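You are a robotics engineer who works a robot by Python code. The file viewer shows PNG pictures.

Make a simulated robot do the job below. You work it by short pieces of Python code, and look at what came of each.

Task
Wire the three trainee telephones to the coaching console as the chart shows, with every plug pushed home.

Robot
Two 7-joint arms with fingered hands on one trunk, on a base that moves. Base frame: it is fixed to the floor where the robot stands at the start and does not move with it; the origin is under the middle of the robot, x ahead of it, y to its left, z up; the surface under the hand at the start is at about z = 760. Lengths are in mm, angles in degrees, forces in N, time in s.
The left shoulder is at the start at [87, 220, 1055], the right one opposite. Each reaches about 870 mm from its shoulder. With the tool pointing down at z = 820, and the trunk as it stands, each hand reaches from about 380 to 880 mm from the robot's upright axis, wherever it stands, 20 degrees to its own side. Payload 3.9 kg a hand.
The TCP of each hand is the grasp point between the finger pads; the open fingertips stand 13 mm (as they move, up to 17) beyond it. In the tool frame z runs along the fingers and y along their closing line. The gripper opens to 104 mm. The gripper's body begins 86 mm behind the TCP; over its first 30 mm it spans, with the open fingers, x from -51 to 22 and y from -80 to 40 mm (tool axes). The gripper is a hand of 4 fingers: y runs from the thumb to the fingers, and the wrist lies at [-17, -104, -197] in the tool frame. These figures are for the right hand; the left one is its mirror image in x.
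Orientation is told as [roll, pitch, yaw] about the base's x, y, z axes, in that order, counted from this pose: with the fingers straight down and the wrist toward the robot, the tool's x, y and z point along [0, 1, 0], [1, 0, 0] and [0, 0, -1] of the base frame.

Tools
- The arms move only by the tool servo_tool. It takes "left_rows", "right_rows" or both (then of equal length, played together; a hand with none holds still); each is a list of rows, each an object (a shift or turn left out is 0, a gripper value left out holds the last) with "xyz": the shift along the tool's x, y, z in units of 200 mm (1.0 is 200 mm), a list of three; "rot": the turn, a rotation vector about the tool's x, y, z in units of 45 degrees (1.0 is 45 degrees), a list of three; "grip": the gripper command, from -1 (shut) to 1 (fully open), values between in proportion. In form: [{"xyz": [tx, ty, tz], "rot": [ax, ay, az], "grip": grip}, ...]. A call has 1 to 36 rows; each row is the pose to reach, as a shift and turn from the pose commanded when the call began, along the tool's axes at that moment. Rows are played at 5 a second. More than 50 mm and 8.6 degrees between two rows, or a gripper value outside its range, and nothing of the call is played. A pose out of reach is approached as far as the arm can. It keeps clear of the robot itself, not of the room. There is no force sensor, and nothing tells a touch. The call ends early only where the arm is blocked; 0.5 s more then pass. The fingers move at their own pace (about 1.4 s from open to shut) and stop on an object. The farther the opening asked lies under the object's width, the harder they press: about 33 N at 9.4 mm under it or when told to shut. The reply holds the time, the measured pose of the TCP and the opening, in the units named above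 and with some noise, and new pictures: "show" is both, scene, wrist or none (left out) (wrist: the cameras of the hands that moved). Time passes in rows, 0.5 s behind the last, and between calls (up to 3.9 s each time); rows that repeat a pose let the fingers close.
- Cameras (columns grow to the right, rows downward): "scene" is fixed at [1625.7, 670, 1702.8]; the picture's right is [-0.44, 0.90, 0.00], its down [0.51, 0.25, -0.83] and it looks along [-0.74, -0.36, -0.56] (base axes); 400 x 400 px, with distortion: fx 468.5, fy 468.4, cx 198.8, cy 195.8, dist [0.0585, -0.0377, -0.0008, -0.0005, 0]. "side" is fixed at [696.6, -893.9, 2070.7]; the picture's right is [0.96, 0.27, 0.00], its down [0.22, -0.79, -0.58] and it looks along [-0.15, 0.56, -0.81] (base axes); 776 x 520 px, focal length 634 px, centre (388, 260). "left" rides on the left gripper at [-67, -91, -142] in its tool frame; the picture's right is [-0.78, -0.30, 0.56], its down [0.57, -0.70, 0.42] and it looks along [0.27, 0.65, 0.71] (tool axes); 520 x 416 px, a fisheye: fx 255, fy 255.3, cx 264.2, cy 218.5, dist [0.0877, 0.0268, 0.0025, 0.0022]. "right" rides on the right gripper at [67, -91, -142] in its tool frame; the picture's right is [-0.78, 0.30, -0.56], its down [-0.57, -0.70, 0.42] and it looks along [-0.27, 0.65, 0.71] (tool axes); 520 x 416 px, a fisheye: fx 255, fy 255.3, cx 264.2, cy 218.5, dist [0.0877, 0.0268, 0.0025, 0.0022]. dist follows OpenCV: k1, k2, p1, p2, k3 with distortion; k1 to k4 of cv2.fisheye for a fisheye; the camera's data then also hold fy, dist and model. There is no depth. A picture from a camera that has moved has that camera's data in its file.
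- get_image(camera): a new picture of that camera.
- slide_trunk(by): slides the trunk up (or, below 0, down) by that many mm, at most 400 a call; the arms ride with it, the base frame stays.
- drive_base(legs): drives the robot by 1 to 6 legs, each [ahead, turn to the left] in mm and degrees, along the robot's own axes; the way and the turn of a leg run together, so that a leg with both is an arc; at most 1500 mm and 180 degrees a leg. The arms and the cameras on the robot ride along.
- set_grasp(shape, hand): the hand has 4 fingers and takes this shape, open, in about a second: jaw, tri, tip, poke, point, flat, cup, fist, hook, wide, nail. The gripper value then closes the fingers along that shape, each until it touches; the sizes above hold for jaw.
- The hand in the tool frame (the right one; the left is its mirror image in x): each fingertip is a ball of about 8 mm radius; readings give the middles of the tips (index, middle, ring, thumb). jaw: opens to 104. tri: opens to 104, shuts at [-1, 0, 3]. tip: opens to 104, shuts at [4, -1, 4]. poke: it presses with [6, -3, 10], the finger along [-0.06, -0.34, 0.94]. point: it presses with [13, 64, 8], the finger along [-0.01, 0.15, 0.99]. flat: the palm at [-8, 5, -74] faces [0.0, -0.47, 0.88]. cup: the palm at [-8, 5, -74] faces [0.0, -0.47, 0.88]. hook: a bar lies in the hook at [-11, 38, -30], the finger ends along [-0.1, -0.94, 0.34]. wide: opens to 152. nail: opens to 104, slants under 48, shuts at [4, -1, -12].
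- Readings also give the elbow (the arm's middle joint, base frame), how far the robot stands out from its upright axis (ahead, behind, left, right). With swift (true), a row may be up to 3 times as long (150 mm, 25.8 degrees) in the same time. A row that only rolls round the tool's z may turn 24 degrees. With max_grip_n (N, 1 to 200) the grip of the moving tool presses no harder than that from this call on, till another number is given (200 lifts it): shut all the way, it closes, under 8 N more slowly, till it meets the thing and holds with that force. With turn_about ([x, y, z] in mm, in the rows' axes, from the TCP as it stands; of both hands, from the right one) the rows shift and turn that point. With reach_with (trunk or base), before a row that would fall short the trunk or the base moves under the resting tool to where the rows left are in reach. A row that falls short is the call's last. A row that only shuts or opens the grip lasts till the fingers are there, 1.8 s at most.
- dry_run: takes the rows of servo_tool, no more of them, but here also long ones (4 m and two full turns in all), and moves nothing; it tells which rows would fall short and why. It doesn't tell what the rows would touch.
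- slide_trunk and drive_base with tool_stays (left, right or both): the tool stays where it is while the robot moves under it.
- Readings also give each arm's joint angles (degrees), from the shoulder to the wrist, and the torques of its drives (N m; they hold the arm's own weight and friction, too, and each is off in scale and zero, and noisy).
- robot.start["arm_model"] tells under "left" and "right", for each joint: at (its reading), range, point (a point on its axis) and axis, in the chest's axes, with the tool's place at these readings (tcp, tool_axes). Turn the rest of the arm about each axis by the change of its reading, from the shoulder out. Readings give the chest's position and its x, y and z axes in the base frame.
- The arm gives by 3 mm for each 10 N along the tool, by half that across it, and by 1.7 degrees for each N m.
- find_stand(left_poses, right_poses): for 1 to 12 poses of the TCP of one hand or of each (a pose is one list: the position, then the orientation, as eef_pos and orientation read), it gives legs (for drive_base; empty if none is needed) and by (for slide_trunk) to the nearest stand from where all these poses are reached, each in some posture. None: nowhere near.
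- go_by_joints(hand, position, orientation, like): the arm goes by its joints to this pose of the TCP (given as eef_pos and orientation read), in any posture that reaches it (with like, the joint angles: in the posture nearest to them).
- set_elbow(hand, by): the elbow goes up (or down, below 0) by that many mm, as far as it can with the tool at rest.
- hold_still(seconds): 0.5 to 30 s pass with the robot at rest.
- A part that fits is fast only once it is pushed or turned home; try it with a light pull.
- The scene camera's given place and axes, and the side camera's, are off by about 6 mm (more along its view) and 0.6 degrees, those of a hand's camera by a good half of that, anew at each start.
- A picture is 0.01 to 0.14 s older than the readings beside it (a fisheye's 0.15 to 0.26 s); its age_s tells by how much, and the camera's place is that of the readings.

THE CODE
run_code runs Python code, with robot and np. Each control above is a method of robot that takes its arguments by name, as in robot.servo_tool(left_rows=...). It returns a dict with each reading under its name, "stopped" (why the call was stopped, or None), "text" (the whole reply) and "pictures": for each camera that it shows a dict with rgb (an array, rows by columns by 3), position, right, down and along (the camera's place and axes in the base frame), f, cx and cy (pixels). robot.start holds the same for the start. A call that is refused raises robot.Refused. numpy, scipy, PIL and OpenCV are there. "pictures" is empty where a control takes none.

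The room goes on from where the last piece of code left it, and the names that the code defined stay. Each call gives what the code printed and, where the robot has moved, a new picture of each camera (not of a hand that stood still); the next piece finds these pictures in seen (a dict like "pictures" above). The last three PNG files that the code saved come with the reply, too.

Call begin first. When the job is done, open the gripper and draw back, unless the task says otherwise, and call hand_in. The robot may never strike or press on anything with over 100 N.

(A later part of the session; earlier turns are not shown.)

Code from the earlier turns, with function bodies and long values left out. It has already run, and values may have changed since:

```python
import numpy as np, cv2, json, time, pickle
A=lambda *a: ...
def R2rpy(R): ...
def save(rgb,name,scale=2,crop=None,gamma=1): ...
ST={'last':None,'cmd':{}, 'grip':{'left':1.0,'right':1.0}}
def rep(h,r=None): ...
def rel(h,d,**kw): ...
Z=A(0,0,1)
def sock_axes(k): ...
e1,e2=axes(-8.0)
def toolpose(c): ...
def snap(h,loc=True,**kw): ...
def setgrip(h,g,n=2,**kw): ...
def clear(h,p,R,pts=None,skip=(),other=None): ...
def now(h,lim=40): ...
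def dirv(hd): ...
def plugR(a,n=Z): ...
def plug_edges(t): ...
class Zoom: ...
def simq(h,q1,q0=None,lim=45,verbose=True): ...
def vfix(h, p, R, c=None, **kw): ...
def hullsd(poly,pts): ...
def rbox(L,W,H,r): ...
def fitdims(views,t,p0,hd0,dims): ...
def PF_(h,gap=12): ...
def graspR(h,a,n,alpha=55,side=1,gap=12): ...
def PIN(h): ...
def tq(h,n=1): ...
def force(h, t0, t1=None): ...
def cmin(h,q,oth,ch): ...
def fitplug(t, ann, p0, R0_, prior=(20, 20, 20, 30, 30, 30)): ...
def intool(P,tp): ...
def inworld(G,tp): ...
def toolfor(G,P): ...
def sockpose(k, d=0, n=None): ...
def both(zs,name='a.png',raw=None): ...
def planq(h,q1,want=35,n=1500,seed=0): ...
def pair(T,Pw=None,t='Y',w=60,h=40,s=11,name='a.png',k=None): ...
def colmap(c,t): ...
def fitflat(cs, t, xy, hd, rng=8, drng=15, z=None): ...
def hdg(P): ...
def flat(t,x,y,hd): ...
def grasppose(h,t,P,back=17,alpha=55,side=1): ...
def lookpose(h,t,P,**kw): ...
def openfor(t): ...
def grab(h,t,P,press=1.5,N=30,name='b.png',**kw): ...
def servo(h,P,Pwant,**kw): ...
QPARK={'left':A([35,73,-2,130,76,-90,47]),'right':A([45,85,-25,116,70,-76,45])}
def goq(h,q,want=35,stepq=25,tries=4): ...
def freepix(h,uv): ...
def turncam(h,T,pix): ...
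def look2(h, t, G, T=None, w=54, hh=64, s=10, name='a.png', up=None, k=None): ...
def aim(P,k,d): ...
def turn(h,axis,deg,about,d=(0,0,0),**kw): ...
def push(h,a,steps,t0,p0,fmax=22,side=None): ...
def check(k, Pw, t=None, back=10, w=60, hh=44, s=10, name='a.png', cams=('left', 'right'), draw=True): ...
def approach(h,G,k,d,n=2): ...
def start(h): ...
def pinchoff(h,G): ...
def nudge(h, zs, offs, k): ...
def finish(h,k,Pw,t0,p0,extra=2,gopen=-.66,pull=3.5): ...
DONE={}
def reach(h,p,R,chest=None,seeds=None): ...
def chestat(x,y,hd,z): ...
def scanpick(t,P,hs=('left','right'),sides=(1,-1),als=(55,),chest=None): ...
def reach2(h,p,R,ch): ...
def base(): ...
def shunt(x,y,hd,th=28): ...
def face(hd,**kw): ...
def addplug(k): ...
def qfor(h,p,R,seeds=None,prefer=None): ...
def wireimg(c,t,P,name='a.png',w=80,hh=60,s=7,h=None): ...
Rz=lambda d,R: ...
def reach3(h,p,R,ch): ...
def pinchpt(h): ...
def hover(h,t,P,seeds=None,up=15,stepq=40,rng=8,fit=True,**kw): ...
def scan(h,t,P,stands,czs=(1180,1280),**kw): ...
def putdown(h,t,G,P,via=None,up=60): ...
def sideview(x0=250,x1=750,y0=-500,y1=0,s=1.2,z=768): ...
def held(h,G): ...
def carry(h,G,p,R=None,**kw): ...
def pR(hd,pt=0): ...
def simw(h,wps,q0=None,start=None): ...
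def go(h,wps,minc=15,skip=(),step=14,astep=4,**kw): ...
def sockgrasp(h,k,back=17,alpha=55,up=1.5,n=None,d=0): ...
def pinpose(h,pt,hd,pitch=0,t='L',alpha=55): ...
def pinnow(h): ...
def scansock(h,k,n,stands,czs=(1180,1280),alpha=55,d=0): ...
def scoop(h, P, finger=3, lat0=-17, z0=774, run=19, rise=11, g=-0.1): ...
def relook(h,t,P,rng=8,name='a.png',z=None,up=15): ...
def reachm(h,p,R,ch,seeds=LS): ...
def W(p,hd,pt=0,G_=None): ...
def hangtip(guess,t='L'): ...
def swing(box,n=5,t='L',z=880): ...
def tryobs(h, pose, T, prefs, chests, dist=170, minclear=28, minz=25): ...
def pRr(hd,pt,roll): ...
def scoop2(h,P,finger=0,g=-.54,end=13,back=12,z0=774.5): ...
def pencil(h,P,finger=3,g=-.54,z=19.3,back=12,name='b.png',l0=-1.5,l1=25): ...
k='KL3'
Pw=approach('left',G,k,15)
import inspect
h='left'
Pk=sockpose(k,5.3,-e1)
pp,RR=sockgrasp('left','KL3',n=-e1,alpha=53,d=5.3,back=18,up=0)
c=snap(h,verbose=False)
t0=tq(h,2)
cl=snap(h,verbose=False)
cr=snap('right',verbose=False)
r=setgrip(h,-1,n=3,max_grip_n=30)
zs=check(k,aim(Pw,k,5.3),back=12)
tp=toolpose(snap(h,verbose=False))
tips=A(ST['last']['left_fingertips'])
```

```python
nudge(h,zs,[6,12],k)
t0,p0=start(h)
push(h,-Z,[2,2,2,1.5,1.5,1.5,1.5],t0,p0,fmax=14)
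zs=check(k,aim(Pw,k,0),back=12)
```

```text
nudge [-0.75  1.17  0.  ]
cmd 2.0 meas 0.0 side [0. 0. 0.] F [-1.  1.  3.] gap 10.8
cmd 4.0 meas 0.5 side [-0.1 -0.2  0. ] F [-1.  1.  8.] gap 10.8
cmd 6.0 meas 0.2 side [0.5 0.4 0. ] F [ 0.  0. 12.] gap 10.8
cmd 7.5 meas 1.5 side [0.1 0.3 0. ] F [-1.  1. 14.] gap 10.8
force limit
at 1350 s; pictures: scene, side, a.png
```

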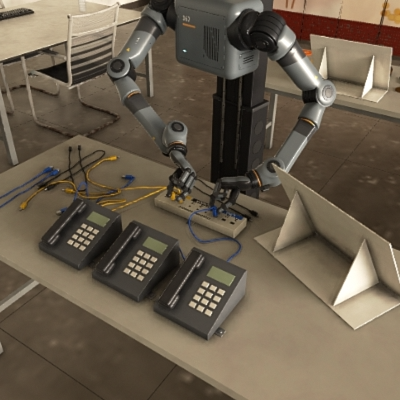

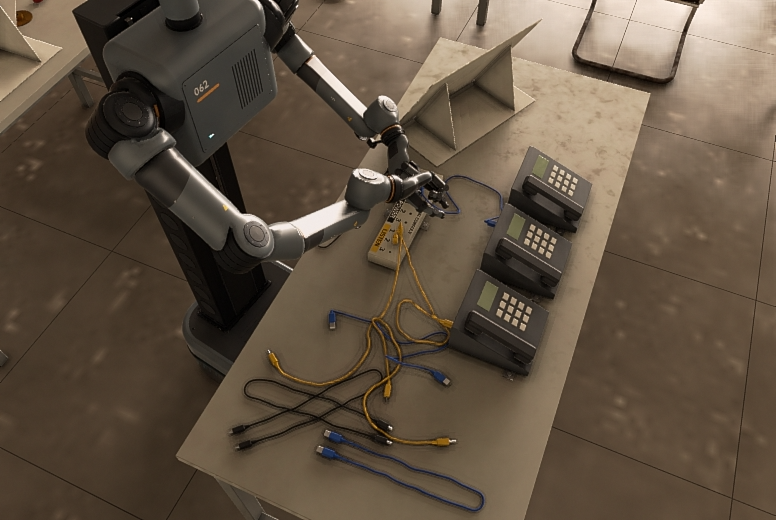

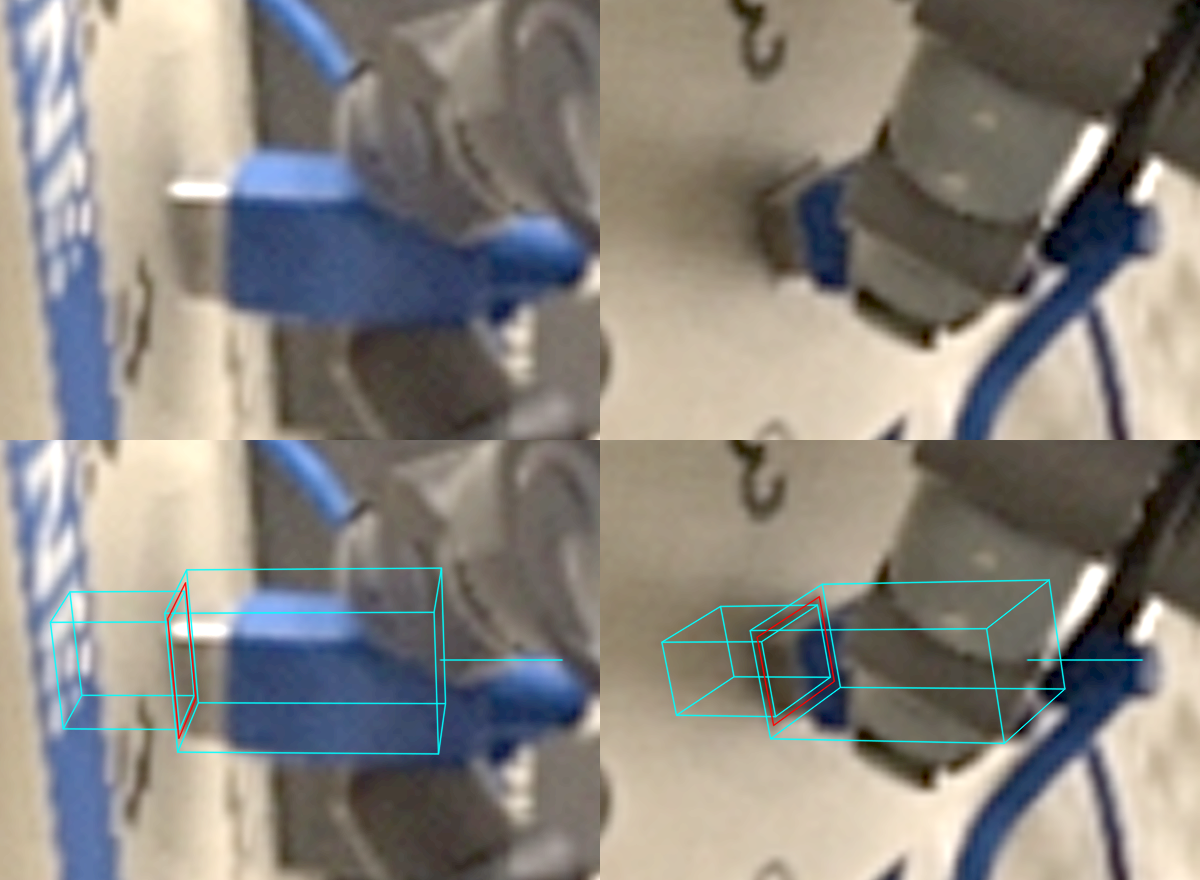

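```python
push(h,-Z,[1.2,1.2,1.2,1.2],t0,p0,fmax=20)
zs=check(k,aim(Pw,k,0),back=12)
```

```text
cmd 8.7 meas 1.8 side [0.5 0.1 0. ] F [-1.  2. 16.] gap 10.8
cmd 9.9 meas 2.4 side [-0.6  0.8  0. ] F [-1.  2. 18.] gap 10.8
cmd 11.1 meas 2.5 side [-0.6  0.9  0. ] F [-1.  1. 17.] gap 10.8
cmd 12.3 meas 2.9 side [-0.6  0.9  0. ] F [-1.  2. 20.] gap 10.8
force limit
at 1353 s; pictures: scene, left, side, a.png
```

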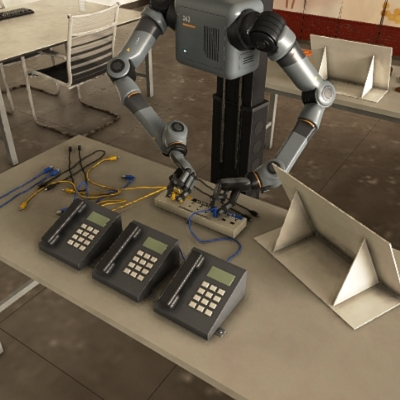

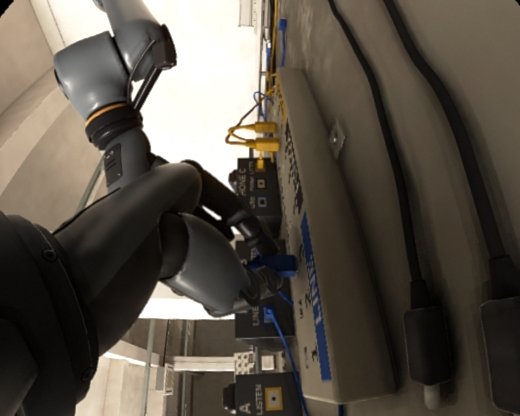

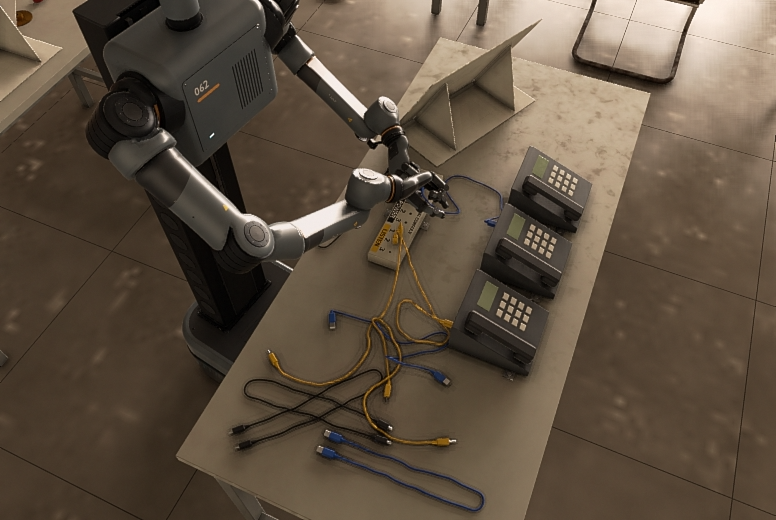

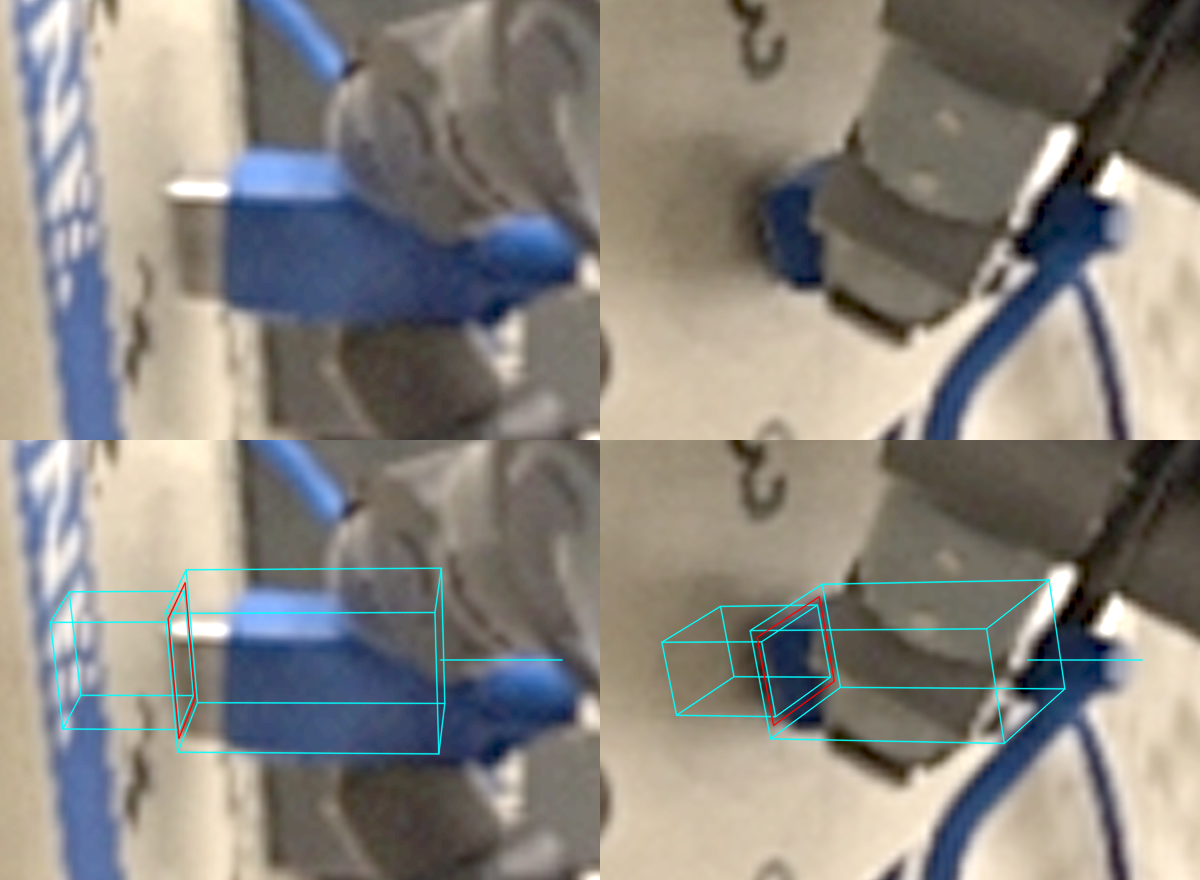

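```python
print(force(h,t0))
push(h,-Z,[1.2,1.2],t0,p0,fmax=16)
zs=check(k,aim(Pw,k,0),back=12,name='b.png')
finish(h,k,Pw,t0,p0,extra=0.5,pull=2,gopen=-.56)
zs=check(k,aim(Pw,k,0),back=12)
now(h)
```

```text
[-0.55  2.23 14.38]
cmd 13.5 meas 5.5 side [0.4 1.6 0. ] F [-0.  3. 16.] gap 10.9
cmd 14.7 meas 5.7 side [0.4 1.6 0. ] F [ 0.  3. 18.] gap 10.9
force limit
cmd 15.2 meas 6.2 side [-1.2  0.9  0. ] F [-1.  4. 20.] gap 11.2
pull 6.4 N, hand back 3.5
open 25.5
left clear {'console': (29, 'hand5')}
at 1366 s; pictures: scene, left, side, b.png, a.png
```

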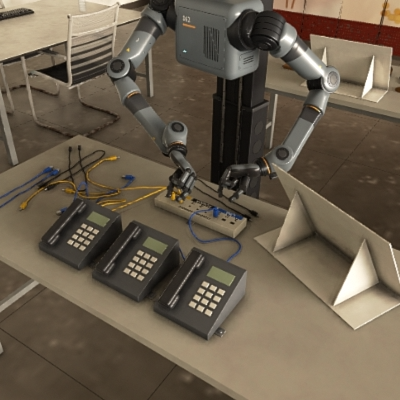

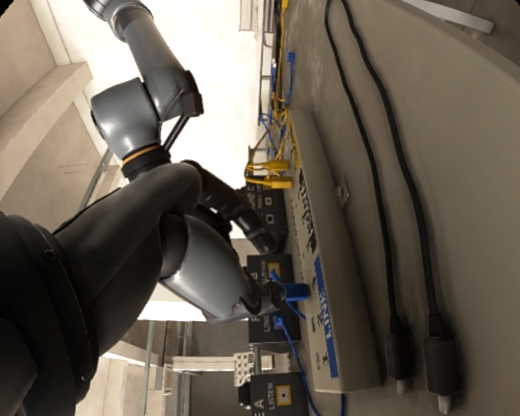

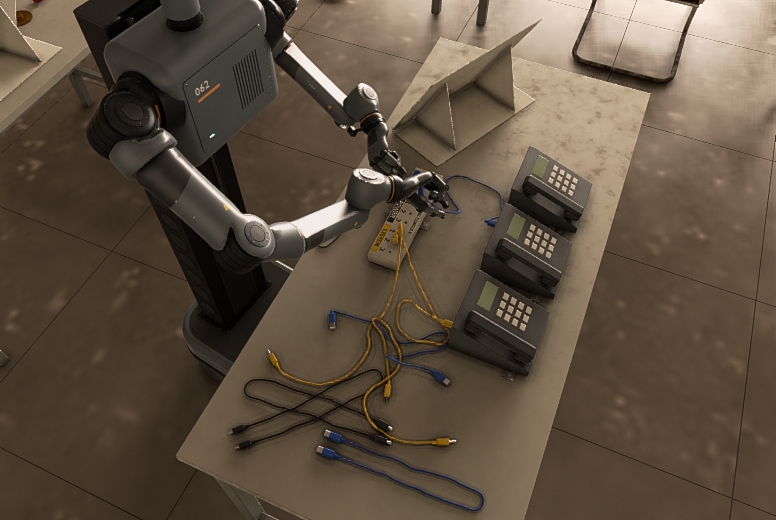

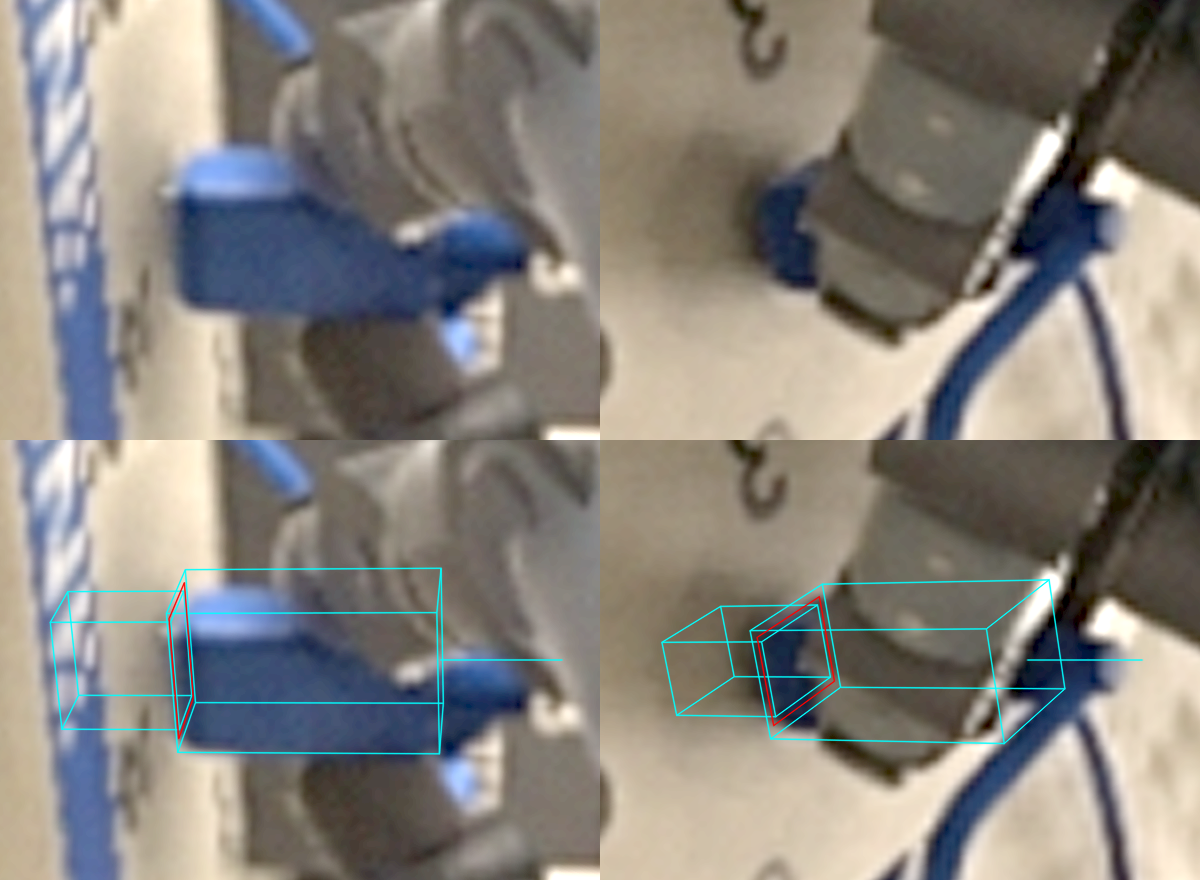

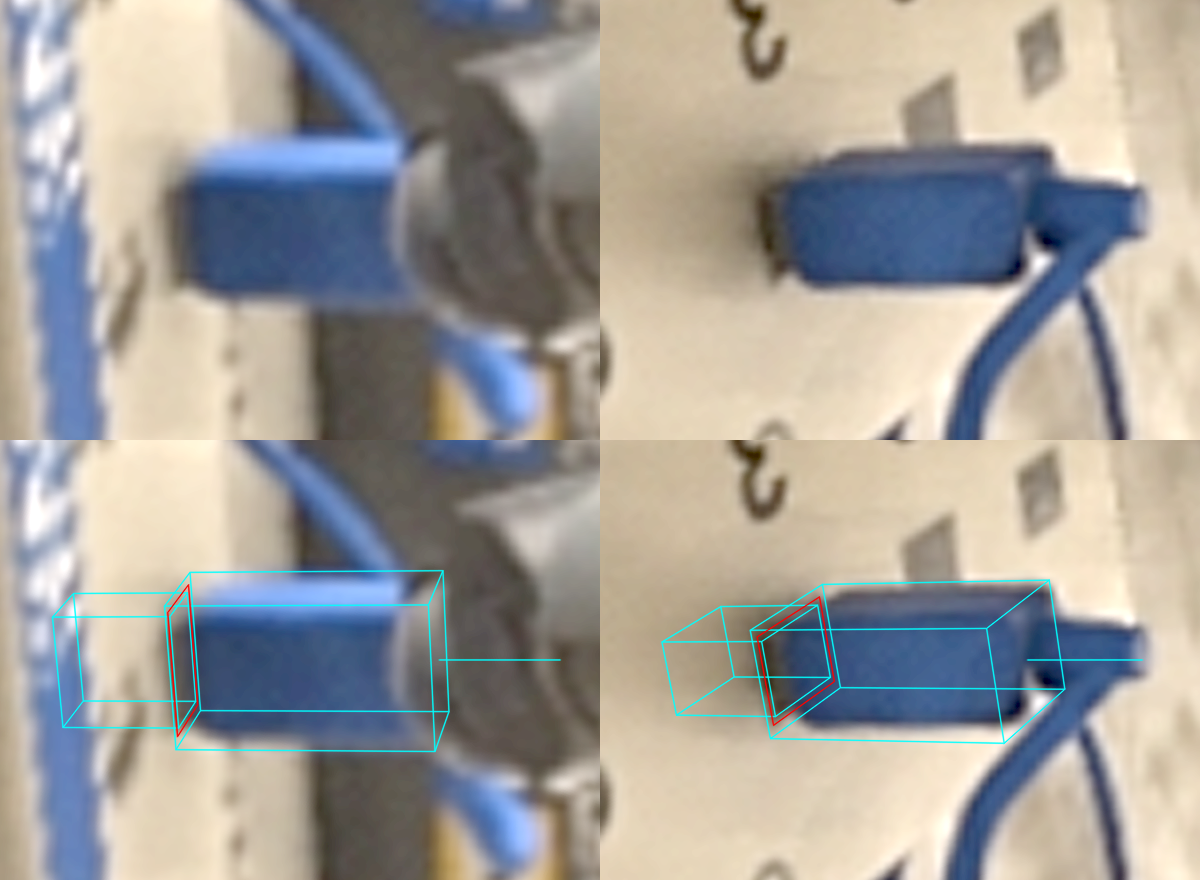

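```python
pp,RR=sockgrasp('left','KL3',n=-e1,alpha=53,d=3,back=19,up=0.3)
c=snap(h,verbose=False)
vfix(h,pp+Z*3-e1*20,RR,c,step=5)
vfix(h,pp+e2*-.5,RR,step=3)
vfix(h,pp+e2*-.5,RR,step=3)
t0,p0=start(h)
r=setgrip(h,-1,n=3,max_grip_n=30); print(r['left_finger_gap'],force(h,t0))
push(h,-Z,[2,2,2,1.5,1.5,1.5,1.5,1.5,1.5],t0,p0,fmax=20)
robot.hold_still(seconds=1); print(force(h,t0))
zs=check(k,aim(Pw,k,0),back=12)
```

```text
vfix d [ 38.02  -6.96 -14.23] [-0.21  0.11 -0.06]
vfix d [19.61 -3.21 -2.93] [-0.25 -0.09 -0.13]
vfix d [ 0.78 -0.31  0.3 ] [ 0.23  0.28 -0.12]
12.2 [-0.44 -0.83 -2.52]
cmd 2.0 meas 0.6 side [-1.3 -1.6  0. ] F [-1. -3. -1.] gap 10.7
cmd 4.0 meas 0.8 side [-0.6 -1.4  0. ] F [-0. -2.  3.] gap 10.8
cmd 6.0 meas 1.0 side [-0.3 -1.4  0. ] F [-1. -2.  7.] gap 10.8
cmd 7.5 meas 1.5 side [-0.2 -0.1  0. ] F [-1. -2.  9.] gap 10.8
cmd 9.0 meas 1.8 side [-0.1 -0.4  0. ] F [-2. -1. 11.] gap 10.8
cmd 10.5 meas 2.1 side [-0.5 -0.9  0. ] F [ 0. -2. 12.] gap 10.8
cmd 12.0 meas 2.6 side [-0.1 -0.7  0. ] F [-1. -0. 13.] gap 10.8
cmd 13.5 meas 3.8 side [-0.2 -1.4  0. ] F [-3.  1. 17.] gap 10.8
cmd 15.0 meas 5.2 side [-1.3  0.2  0. ] F [-4.  1. 16.] gap 10.7
[-4.04  0.61 16.32]
at 1383 s; pictures: scene, left, side, a.png
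```

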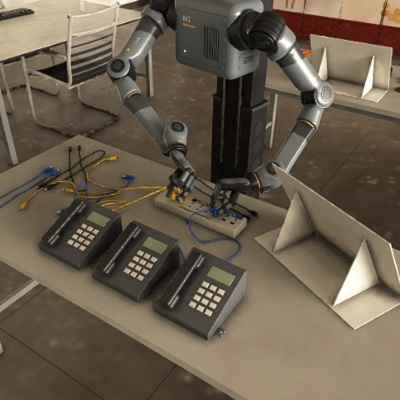

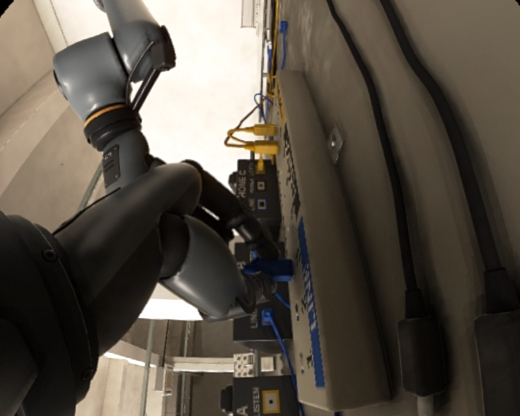

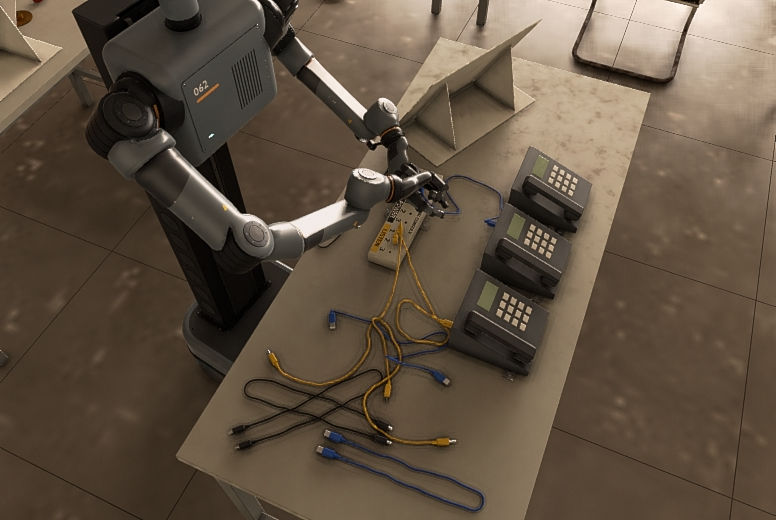

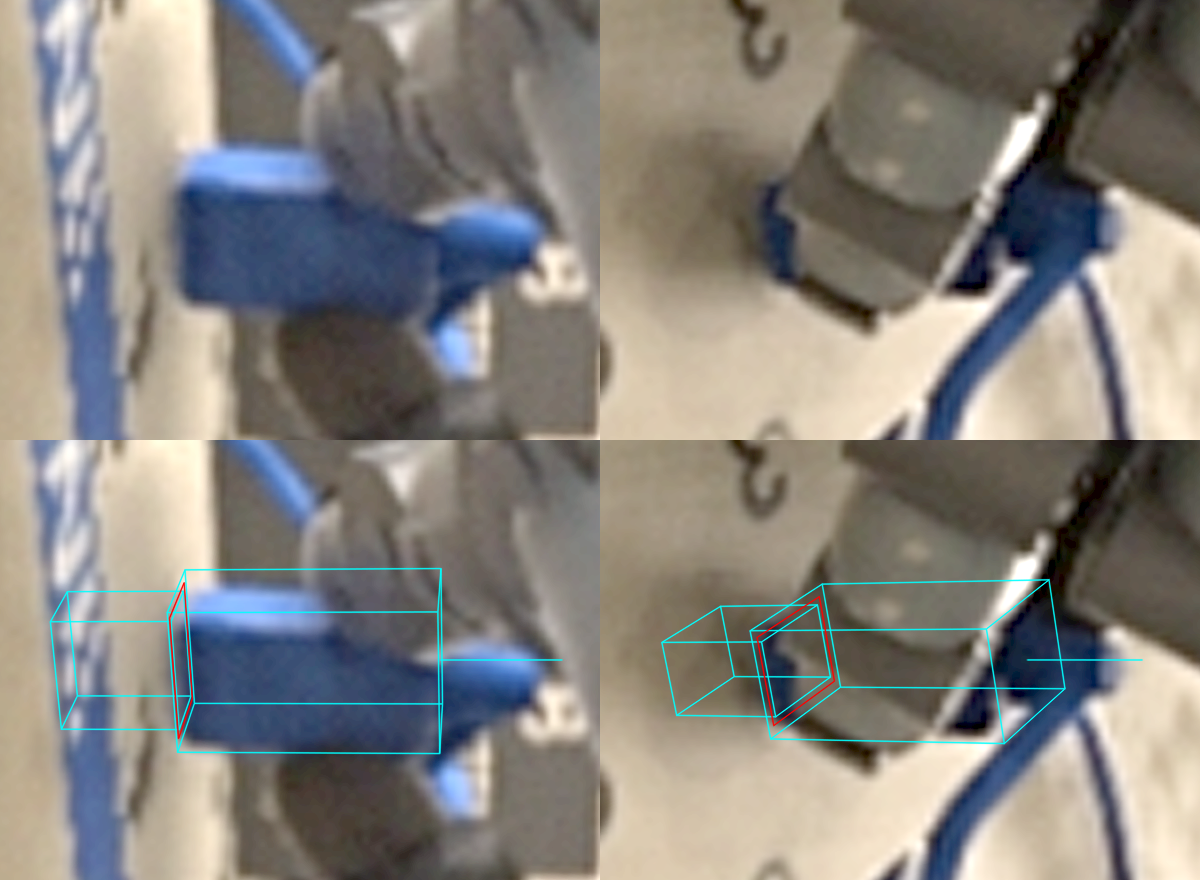

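```python
push(h,-Z,[1.5,1.5],t0,p0,fmax=22)
zs=check(k,aim(Pw,k,0),back=12,name='b.png',draw=False)
def release(h,k,t0,gopen=-.56,n=None,rest=3.5):
    a=sock_axes(k)[2]   # outward normal
    for i in range(10):
        F=force(h,t0); fa=F@a
        if fa<rest: break
        rel(h,a*float(np.clip((fa-2)/2.6,.7,3)),quiet=True,hold=1,step=1.5)
    print('F before opening',F)
    r=setgrip(h,gopen,n=3); print('open',r[h+'_finger_gap'])
print(sock_axes(k), sock_axes('BL'))
release(h,k,t0)
rel(h,-e1*24+Z*5,step=6,quiet=True); rel(h,-e1*12+Z*14,step=8,quiet=True)
zs=check(k,aim(Pw,k,0),back=12)
```

```text
cmd 16.5 meas 5.0 side [-1.1  0.3  0. ] F [-3.  0. 17.] gap 10.7
cmd 18.0 meas 8.6 side [-2.3 -1.4  0. ] F [-4. -0. 17.] gap 10.6
(array([-0.14, -0.99, -0.  ]), array([-0.99,  0.14, -0.  ]), array([0., 0., 1.])) (array([-0.14, -0.99, -0.  ]), array([-0., -0., -1.]), array([-0.99,  0.14, -0.  ]))
F before opening [-1.47 -2.78  0.93]
open 24.7
at 1393 s; pictures: scene, left, side, b.png, a.png
```

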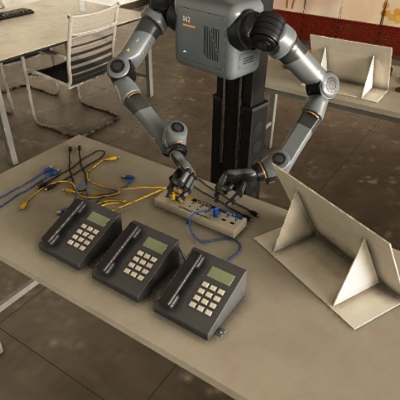

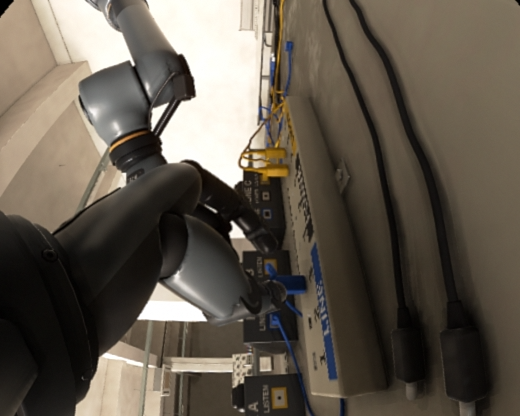

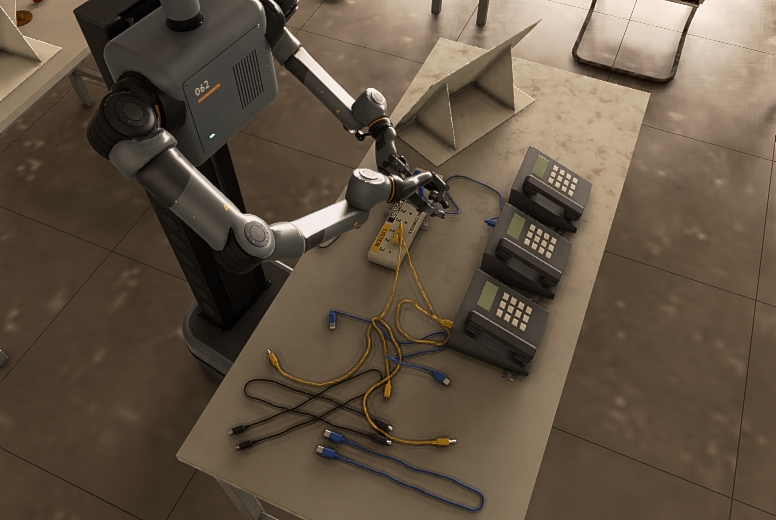

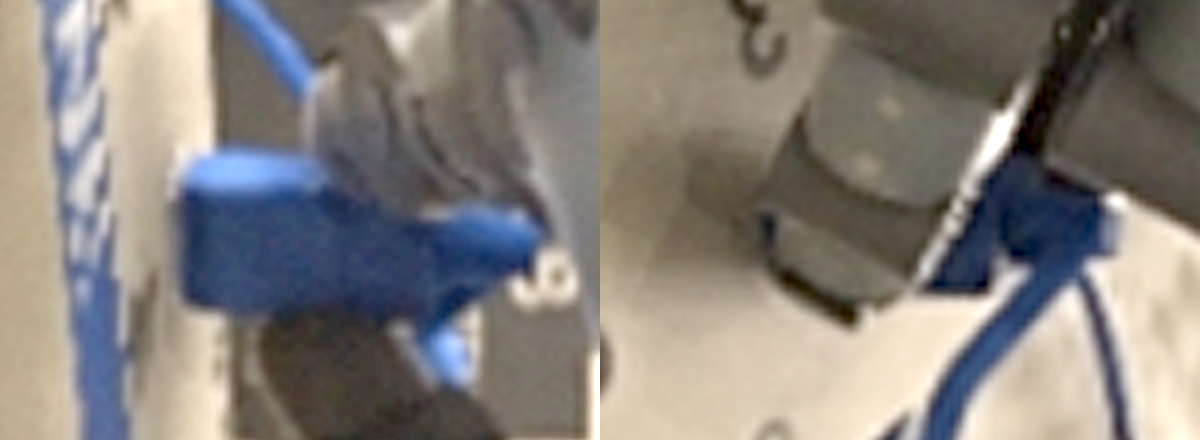

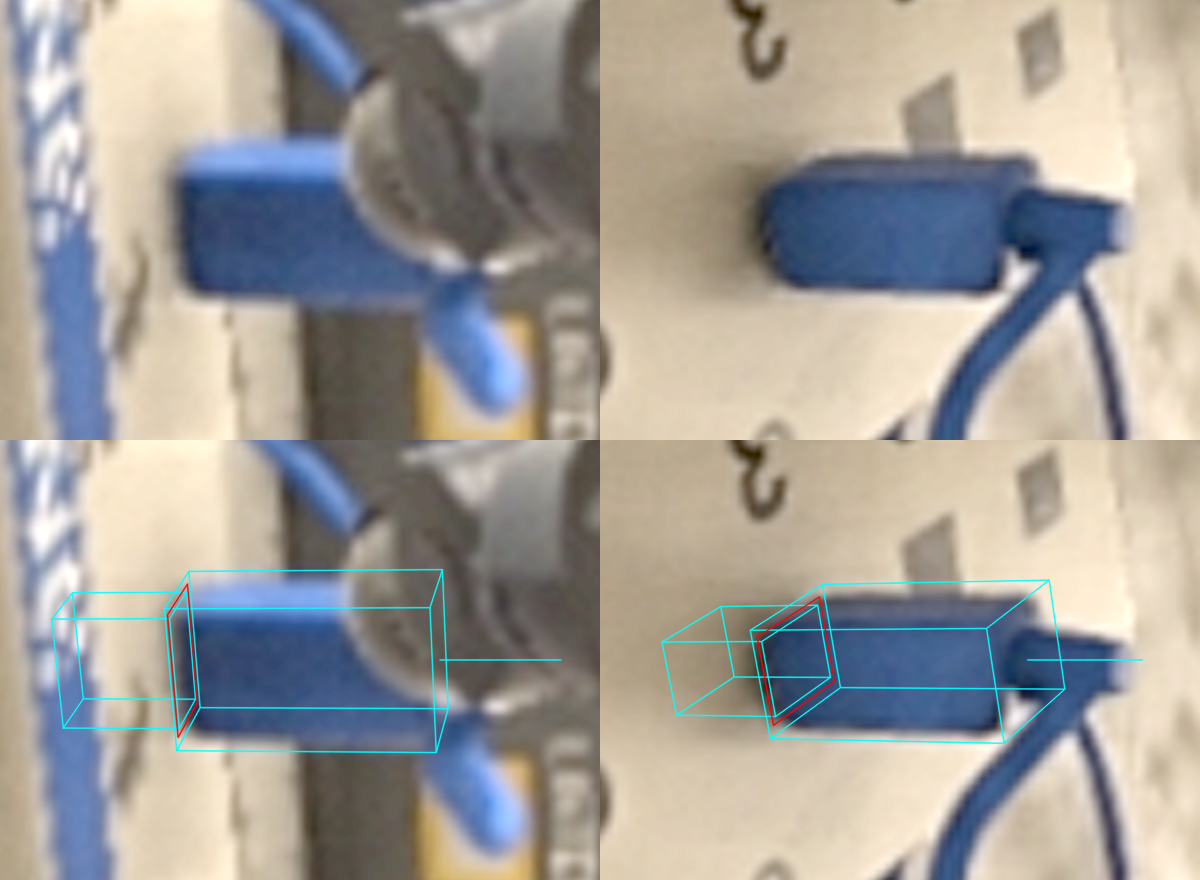

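```python
DONE['KL3']='B1'; addplug('KL3'); print(DONE,QPARK)
rel('right',Z*80,step=20,quiet=True)
go('left',[(ST['cmd']['left'][0]+Z*60-e1*10,ST['cmd']['left'][1])],skip=('plug',),quiet=True)
goq('right',QPARK['right'] if isinstance(QPARK,dict) else QPARK)
goq('left',QPARK['left'] if isinstance(QPARK,dict) else QPARK)
rep('left');rep('right');print(base())
save(sideview(200,820,-600,400,1.3),'a.png',1)
```

```text
{'CY': 'Y1', 'KY2': 'Y1', 'KY1': 'Y2', 'BL': 'B1', 'KL3': 'B1'} {'left': array([ 35.,  73.,  -2., 130.,  76., -90.,  47.]), 'right': array([ 45.,  85., -25., 116.,  70., -76.,  45.])}
sim left err 0 margin 15 [-51.  35.  -1. 113. -47.  31.  11.] {'plugKL3': (23, 'hand0')}
goq vias 0 clear 35
right t 1401.2 pos [ 487.7 -476.4 1244.8] rpy [ -0.5  -4.1 -19.8] gap 15.2 err [1.3  0.93 0.44] [-0.27 -0.21  0.12] 
   q [ 45.8  85.4 -25.2 116.   70.4 -76.1  44.9] elbow [  45.7 -515.9 1310.6] stopped None
right clear {}
off plan [ -2.  50.  -6. 120. -22. -36.  22.] [0.0, 78.6, -17.6, 118.6, -31.7, -40.6, 59.6]
off plan [ 24.  70. -18. 123.   8. -72.  62.] [31.0, 85.5, -29.9, 124.4, 13.7, -68.1, 75.7]
goq vias 0 clear 35
left t 1412.1 pos [ 577.8   83.6 1274.1] rpy [ -7.   -3.1 -24.2] gap 24.9 err [-0.71  0.22  0.79] [-0.05 -0.37  0.29] 
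   q [ 34.9  83.4  -5.3 130.5  81.4 -80.8  48.8] elbow [ 330.   434.6 1298.2] stopped None
left clear {}
left t 1412.1 pos [ 577.8   83.6 1274.1] rpy [ -7.   -3.1 -24.2] gap 24.9 err [-0.71  0.22  0.79] [-0.05 -0.37  0.29] 
   q [ 34.9  83.4  -5.3 130.5  81.4 -80.8  48.8] elbow [ 330.   434.6 1298.2] stopped None
right t 1412.1 pos [ 485.4 -476.4 1244.2] rpy [ -0.5  -4.2 -19.8] gap 15.2 err [-1.    0.93 -0.16] [-0.3  -0.3   0.12] 
   q [ 44.1  84.9 -24.2 116.4  69.5 -75.9  45. ] elbow [  46.4 -514.6 1310.4] stopped None
[ 10.8  12.5 -17.2]
at 1412 s; pictures: scene, right, left, side, a.png
```

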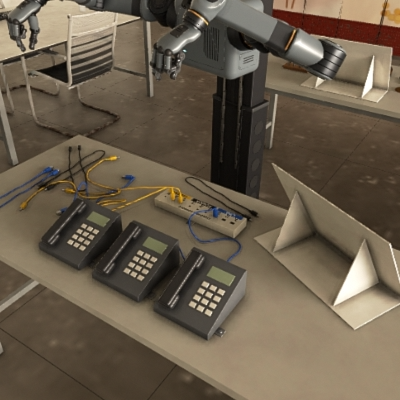

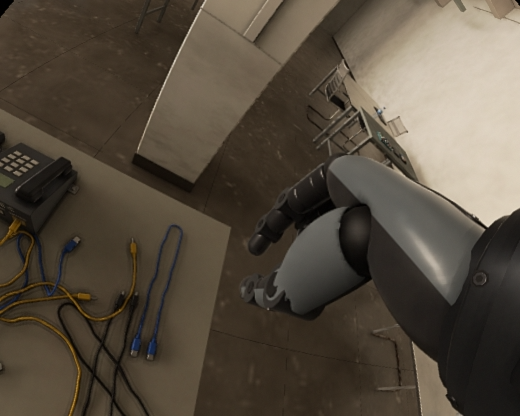

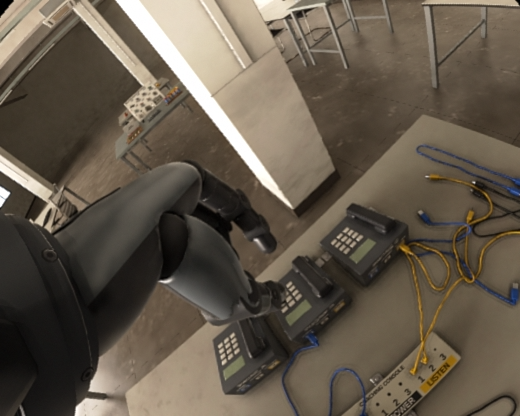

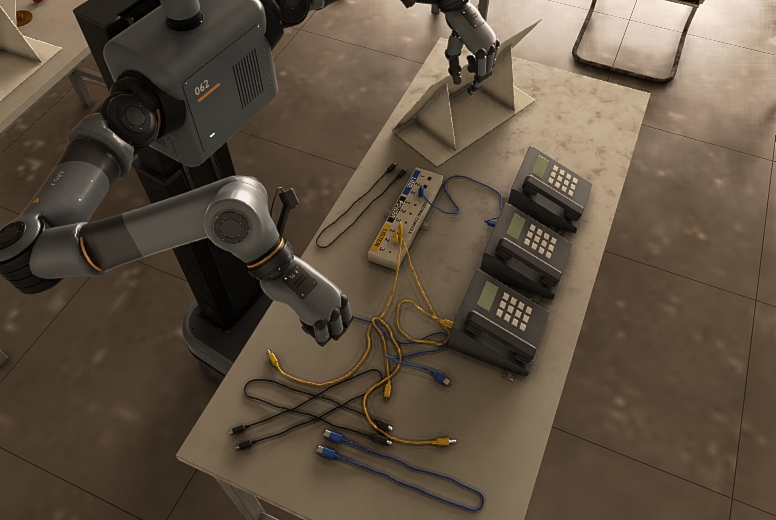

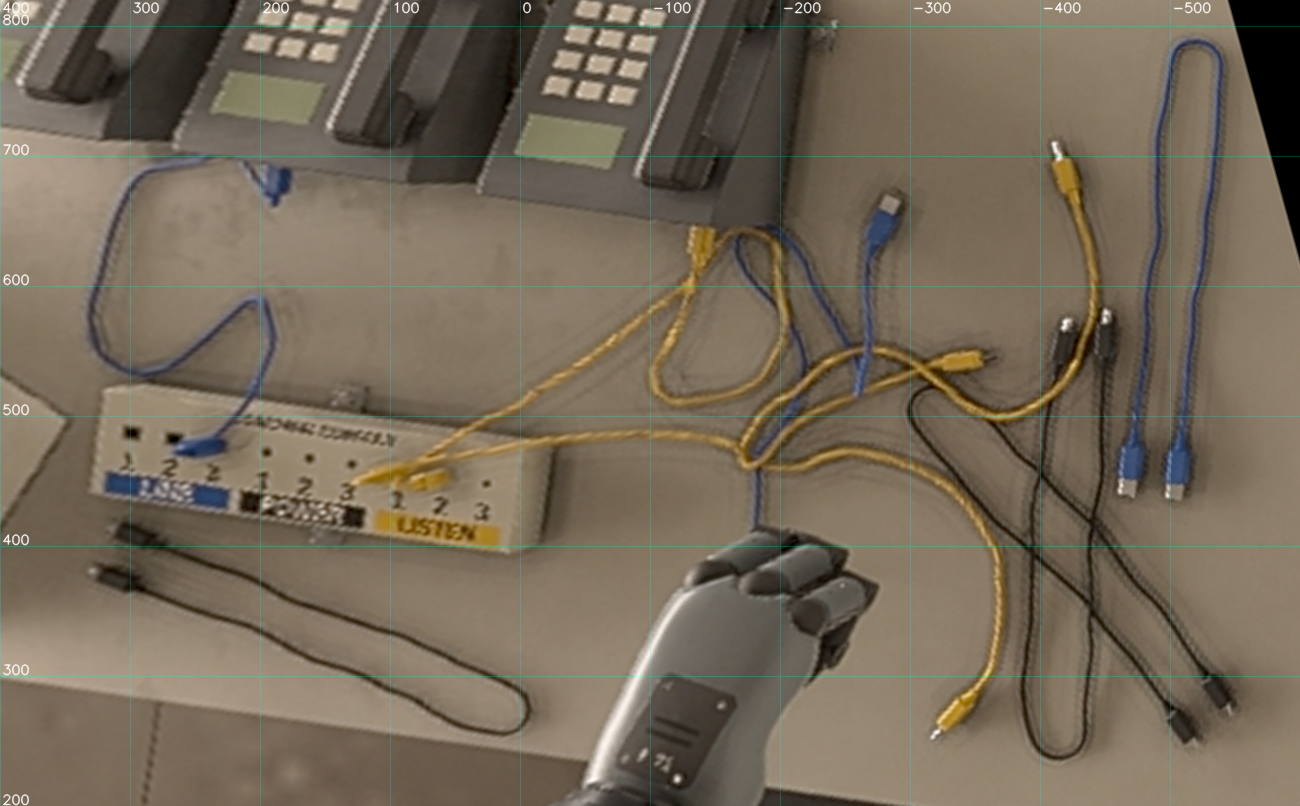

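```python
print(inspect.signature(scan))
stands=[(-10,-137,-42),(10,-200,-55),(10,-200,-70),(10,-100,-42),(10,-150,-55)]
print('s2'); scan('left','L',flat('L',660,-295,-25),stands)
print('s2 down'); scan('left','L',flat('L',420,-295,-110),stands)
print('a'); scan('left','Y',flat('Y',700,-425,0),stands)
```

```text
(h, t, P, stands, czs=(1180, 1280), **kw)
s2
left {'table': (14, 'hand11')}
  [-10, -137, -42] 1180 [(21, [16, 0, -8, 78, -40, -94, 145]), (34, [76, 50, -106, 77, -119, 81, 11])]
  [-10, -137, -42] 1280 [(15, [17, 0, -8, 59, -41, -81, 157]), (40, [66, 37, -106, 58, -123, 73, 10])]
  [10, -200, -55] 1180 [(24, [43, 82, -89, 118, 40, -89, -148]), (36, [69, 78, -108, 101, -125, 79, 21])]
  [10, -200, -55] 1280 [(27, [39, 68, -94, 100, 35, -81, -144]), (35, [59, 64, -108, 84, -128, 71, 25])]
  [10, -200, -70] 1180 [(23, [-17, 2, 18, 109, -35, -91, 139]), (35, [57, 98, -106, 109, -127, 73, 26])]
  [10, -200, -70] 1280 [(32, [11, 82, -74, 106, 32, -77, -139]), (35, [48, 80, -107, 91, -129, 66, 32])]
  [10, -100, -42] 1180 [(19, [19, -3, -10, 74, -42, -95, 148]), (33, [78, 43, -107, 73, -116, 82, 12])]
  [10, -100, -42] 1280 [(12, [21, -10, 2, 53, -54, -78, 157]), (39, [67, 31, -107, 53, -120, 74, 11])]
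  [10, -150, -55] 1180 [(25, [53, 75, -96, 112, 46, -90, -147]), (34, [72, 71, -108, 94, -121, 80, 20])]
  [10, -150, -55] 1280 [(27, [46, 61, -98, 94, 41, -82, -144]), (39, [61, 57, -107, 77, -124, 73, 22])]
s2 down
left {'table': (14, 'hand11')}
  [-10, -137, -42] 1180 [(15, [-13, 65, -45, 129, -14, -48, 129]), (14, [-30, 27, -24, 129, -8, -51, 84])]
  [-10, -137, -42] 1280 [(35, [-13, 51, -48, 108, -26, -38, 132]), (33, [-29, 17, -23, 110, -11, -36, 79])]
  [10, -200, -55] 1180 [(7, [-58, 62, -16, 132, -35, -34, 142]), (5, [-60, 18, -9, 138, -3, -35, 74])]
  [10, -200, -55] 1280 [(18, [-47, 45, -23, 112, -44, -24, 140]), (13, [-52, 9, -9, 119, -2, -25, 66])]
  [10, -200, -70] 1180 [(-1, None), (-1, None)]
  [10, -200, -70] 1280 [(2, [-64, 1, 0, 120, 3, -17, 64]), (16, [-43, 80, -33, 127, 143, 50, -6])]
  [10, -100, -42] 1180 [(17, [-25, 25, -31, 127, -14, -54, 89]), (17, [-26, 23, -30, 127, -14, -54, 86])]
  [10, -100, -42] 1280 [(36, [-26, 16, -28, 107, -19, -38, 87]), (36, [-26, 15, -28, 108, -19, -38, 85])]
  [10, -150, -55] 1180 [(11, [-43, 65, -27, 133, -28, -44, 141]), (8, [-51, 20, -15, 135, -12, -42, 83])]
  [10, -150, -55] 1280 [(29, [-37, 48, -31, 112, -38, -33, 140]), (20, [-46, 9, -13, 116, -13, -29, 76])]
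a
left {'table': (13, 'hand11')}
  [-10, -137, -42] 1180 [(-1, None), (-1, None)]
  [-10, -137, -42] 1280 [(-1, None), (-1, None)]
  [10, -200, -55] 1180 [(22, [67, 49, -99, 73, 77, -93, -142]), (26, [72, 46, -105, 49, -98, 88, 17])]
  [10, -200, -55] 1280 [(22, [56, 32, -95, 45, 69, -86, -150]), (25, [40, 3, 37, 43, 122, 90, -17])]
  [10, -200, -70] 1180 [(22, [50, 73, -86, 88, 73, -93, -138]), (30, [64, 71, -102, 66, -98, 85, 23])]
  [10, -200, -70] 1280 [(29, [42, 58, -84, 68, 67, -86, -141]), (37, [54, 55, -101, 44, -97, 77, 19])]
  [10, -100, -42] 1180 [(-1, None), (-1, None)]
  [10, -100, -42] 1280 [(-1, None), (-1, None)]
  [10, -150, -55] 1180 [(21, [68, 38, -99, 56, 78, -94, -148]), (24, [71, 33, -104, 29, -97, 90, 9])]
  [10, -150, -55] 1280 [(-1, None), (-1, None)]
at 1412 s; pictures: none, as the robot has not moved
```

```python
print([ (j['range']) for j in robot.start['arm_model']['left']['joints']] if 'joints' in robot.start['arm_model']['left'] else robot.start['arm_model']['left'])
pa=grasppose('left','Y',flat('Y',700,-425,0),back=16)
pAY=sockgrasp('left','AY',back=16)
print(pa[0],R2rpy(pa[1]),pAY[0],R2rpy(pAY[1]), clear('left',*pAY))
S1=[[16,0,-8,78,-40,-94,145]];S2=[[54,55,-101,44,-97,77,19]];S3=[[42,58,-84,68,67,-86,-141]]
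for st in [(10,-200,-70),(10,-260,-70),(0,-300,-70),(0,-300,-85),(0,-350,-85)]:
    for cz in (1150,1230):
        print('a',st,cz,[reachm('left',*pa,chestat(*st,cz),S) for S in (S1,S2,S3)])
for st in [(10,13,-17),(10,100,-17),(10,100,-35),(10,13,-40),(10,150,-50)]:
    for cz in (1180,1280):
        print('AY',st,cz,[reachm('left',*pAY,chestat(*st,cz),S) for S in (S1,S2,S3)])
```

```text
{'at': [54.51, 48.23, -25.45, 118.4, 49.85, -106.26, 53.46], 'range': [[-66.0, 170.0], [-23.0, 147.0], [-147.0, 147.0], [2.0, 144.0], [-164.0, 164.0], [-115.0, 115.0], [-172.0, 172.0]], 'point': [[69.8, 153.6, 0.1], [86.6, 220.6, 8.3], [147.1, 276.0, -19.7], [309.3, 389.7, -71.0], [369.0, 314.8, -10.9], [475.2, 172.7, 150.5], [508.3, 172.7, 106.5]], 'axis': [[0.0, -0.9554, -0.2955], [0.5804, -0.2406, 0.778], [-0.6977, -0.6395, 0.3227], [0.1297, -0.5559, -0.8211], [-0.2878, 0.7713, -0.5677], [-0.6416, -0.5953, -0.4836], [-0.6019, 0.0, 0.7986]], 'slides': [False, False, False, False, False, False, False], 'tcp': [579.6, 155.9, -46.1], 'tool_axes': [[0.0, 1.0, 0.0], [1.0, 0.0, 0.0001], [0.0001, 0.0, -1.0]]}
[ 678.75 -425.64  772.14] [-34.26   8.12 106.42] [693.82 267.27 802.14] [-34.26   8.12  98.42] {'chart': (121, 'hand13'), 'console': (61, 'hand14'), 'phoneA': (5, 'hand5'), 'hsA': (27, 'hand6'), 'phoneB': (33, 'hand7'), 'hsB': (76, 'hand16'), 'phoneC': (135, 'hand17'), 'hsC': (246, 'hand17'), 'plugKY2': (94, 'hand17'), 'plugCY': (263, 'hand17'), 'plugKY1': (62, 'hand17'), 'plugBL': (51, 'hand15'), 'plugKL3': (31, 'hand16'), 'table': (43, 'hand11'), 'other': (623, 'hand17/hand18')}
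a (10, -200, -70) 1150 [(16, [36, -6, 54, 70, -70, -96, 152]), (27, [68, 74, -103, 70, -98, 87, 22]), (23, [60, 77, -96, 93, 78, -91, -137])]
a (10, -200, -70) 1230 [(9, [33, -3, 53, 57, -67, -89, 163]), (33, [58, 64, -100, 56, -98, 81, 22]), (29, [52, 67, -95, 80, 75, -86, -138])]
a (10, -260, -70) 1150 [(15, [27, -7, 51, 81, -66, -96, 146]), (30, [64, 84, -102, 81, -101, 85, 25]), (25, [52, 87, -90, 103, 73, -90, -136])]
a (10, -260, -70) 1230 [(15, [24, -5, 49, 69, -61, -90, 157]), (36, [55, 73, -100, 68, -101, 78, 25]), (31, [46, 76, -92, 91, 70, -84, -135])]
a (0, -300, -70) 1150 [(17, [23, -6, 51, 85, -62, -95, 143]), (32, [60, 90, -100, 85, -103, 82, 24]), (27, [45, 92, -87, 107, 71, -87, -137])]
a (0, -300, -70) 1230 [(18, [19, -4, 49, 74, -57, -89, 154]), (39, [52, 78, -100, 73, -103, 76, 25]), (34, [41, 81, -90, 95, 68, -81, -135])]
a (0, -300, -85) 1150 [(-1, None), (39, [43, 107, -98, 90, -97, 71, 24]), (31, [23, 110, -81, 112, 77, -72, -135])]
a (0, -300, -85) 1230 [(22, [13, 0, 65, 80, -54, -87, 149]), (49, [36, 94, -98, 78, -96, 64, 26]), (39, [21, 96, -84, 101, 72, -68, -132])]
a (0, -350, -85) 1150 [(-1, None), (34, [38, 112, -99, 95, -97, 65, 24]), (27, [18, 114, -84, 116, 74, -64, -134])]
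a (0, -350, -85) 1230 [(21, [6, -1, 64, 86, -48, -87, 146]), (48, [31, 98, -99, 83, -97, 59, 28]), (39, [16, 100, -85, 105, 69, -62, -130])]
AY (10, 13, -17) 1180 [(28, [12, 10, 2, 86, -31, -86, 129]), (38, [75, 70, -105, 84, -125, 70, -3]), (10, [76, 71, -118, 102, 47, -70, -161])]
AY (10, 13, -17) 1280 [(31, [12, 10, -1, 70, -32, -73, 140]), (36, [66, 56, -106, 68, -128, 62, 2]), (15, [64, 58, -117, 86, 43, -64, -157])]
AY (10, 100, -17) 1180 [(24, [17, 4, -4, 81, -36, -90, 135]), (39, [79, 58, -106, 80, -121, 75, 2]), (14, [79, 59, -116, 99, 53, -77, -158])]
AY (10, 100, -17) 1280 [(25, [17, 5, -6, 65, -36, -78, 147]), (39, [69, 45, -107, 64, -124, 68, 4]), (16, [67, 48, -116, 82, 49, -70, -155])]
AY (10, 100, -35) 1180 [(24, [3, 6, 14, 96, -36, -90, 130]), (39, [68, 85, -103, 95, -124, 74, 8]), (16, [57, 88, -101, 112, 45, -78, -155])]
AY (10, 100, -35) 1280 [(29, [2, 7, 11, 80, -36, -78, 142]), (37, [59, 71, -105, 79, -126, 66, 13]), (22, [50, 74, -105, 96, 41, -71, -149])]
AY (10, 13, -40) 1180 [(29, [-7, 12, 26, 101, -26, -85, 126]), (37, [56, 102, -100, 98, -127, 62, 4]), (16, [37, 104, -92, 114, 40, -65, -156])]
AY (10, 13, -40) 1280 [(35, [-8, 12, 22, 85, -28, -72, 137]), (34, [49, 85, -103, 83, -130, 56, 13]), (23, [36, 88, -100, 99, 35, -60, -148])]
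AY (10, 150, -50) 1180 [(23, [-3, 4, 27, 102, -36, -92, 131]), (41, [58, 99, -101, 101, -122, 72, 13]), (23, [38, 101, -89, 118, 47, -75, -148])]
AY (10, 150, -50) 1280 [(27, [-5, 5, 23, 87, -36, -80, 143]), (39, [50, 83, -103, 85, -124, 64, 20]), (29, [35, 86, -96, 103, 42, -69, -142])]
at 1412 s; pictures: none, as the robot has not moved
```

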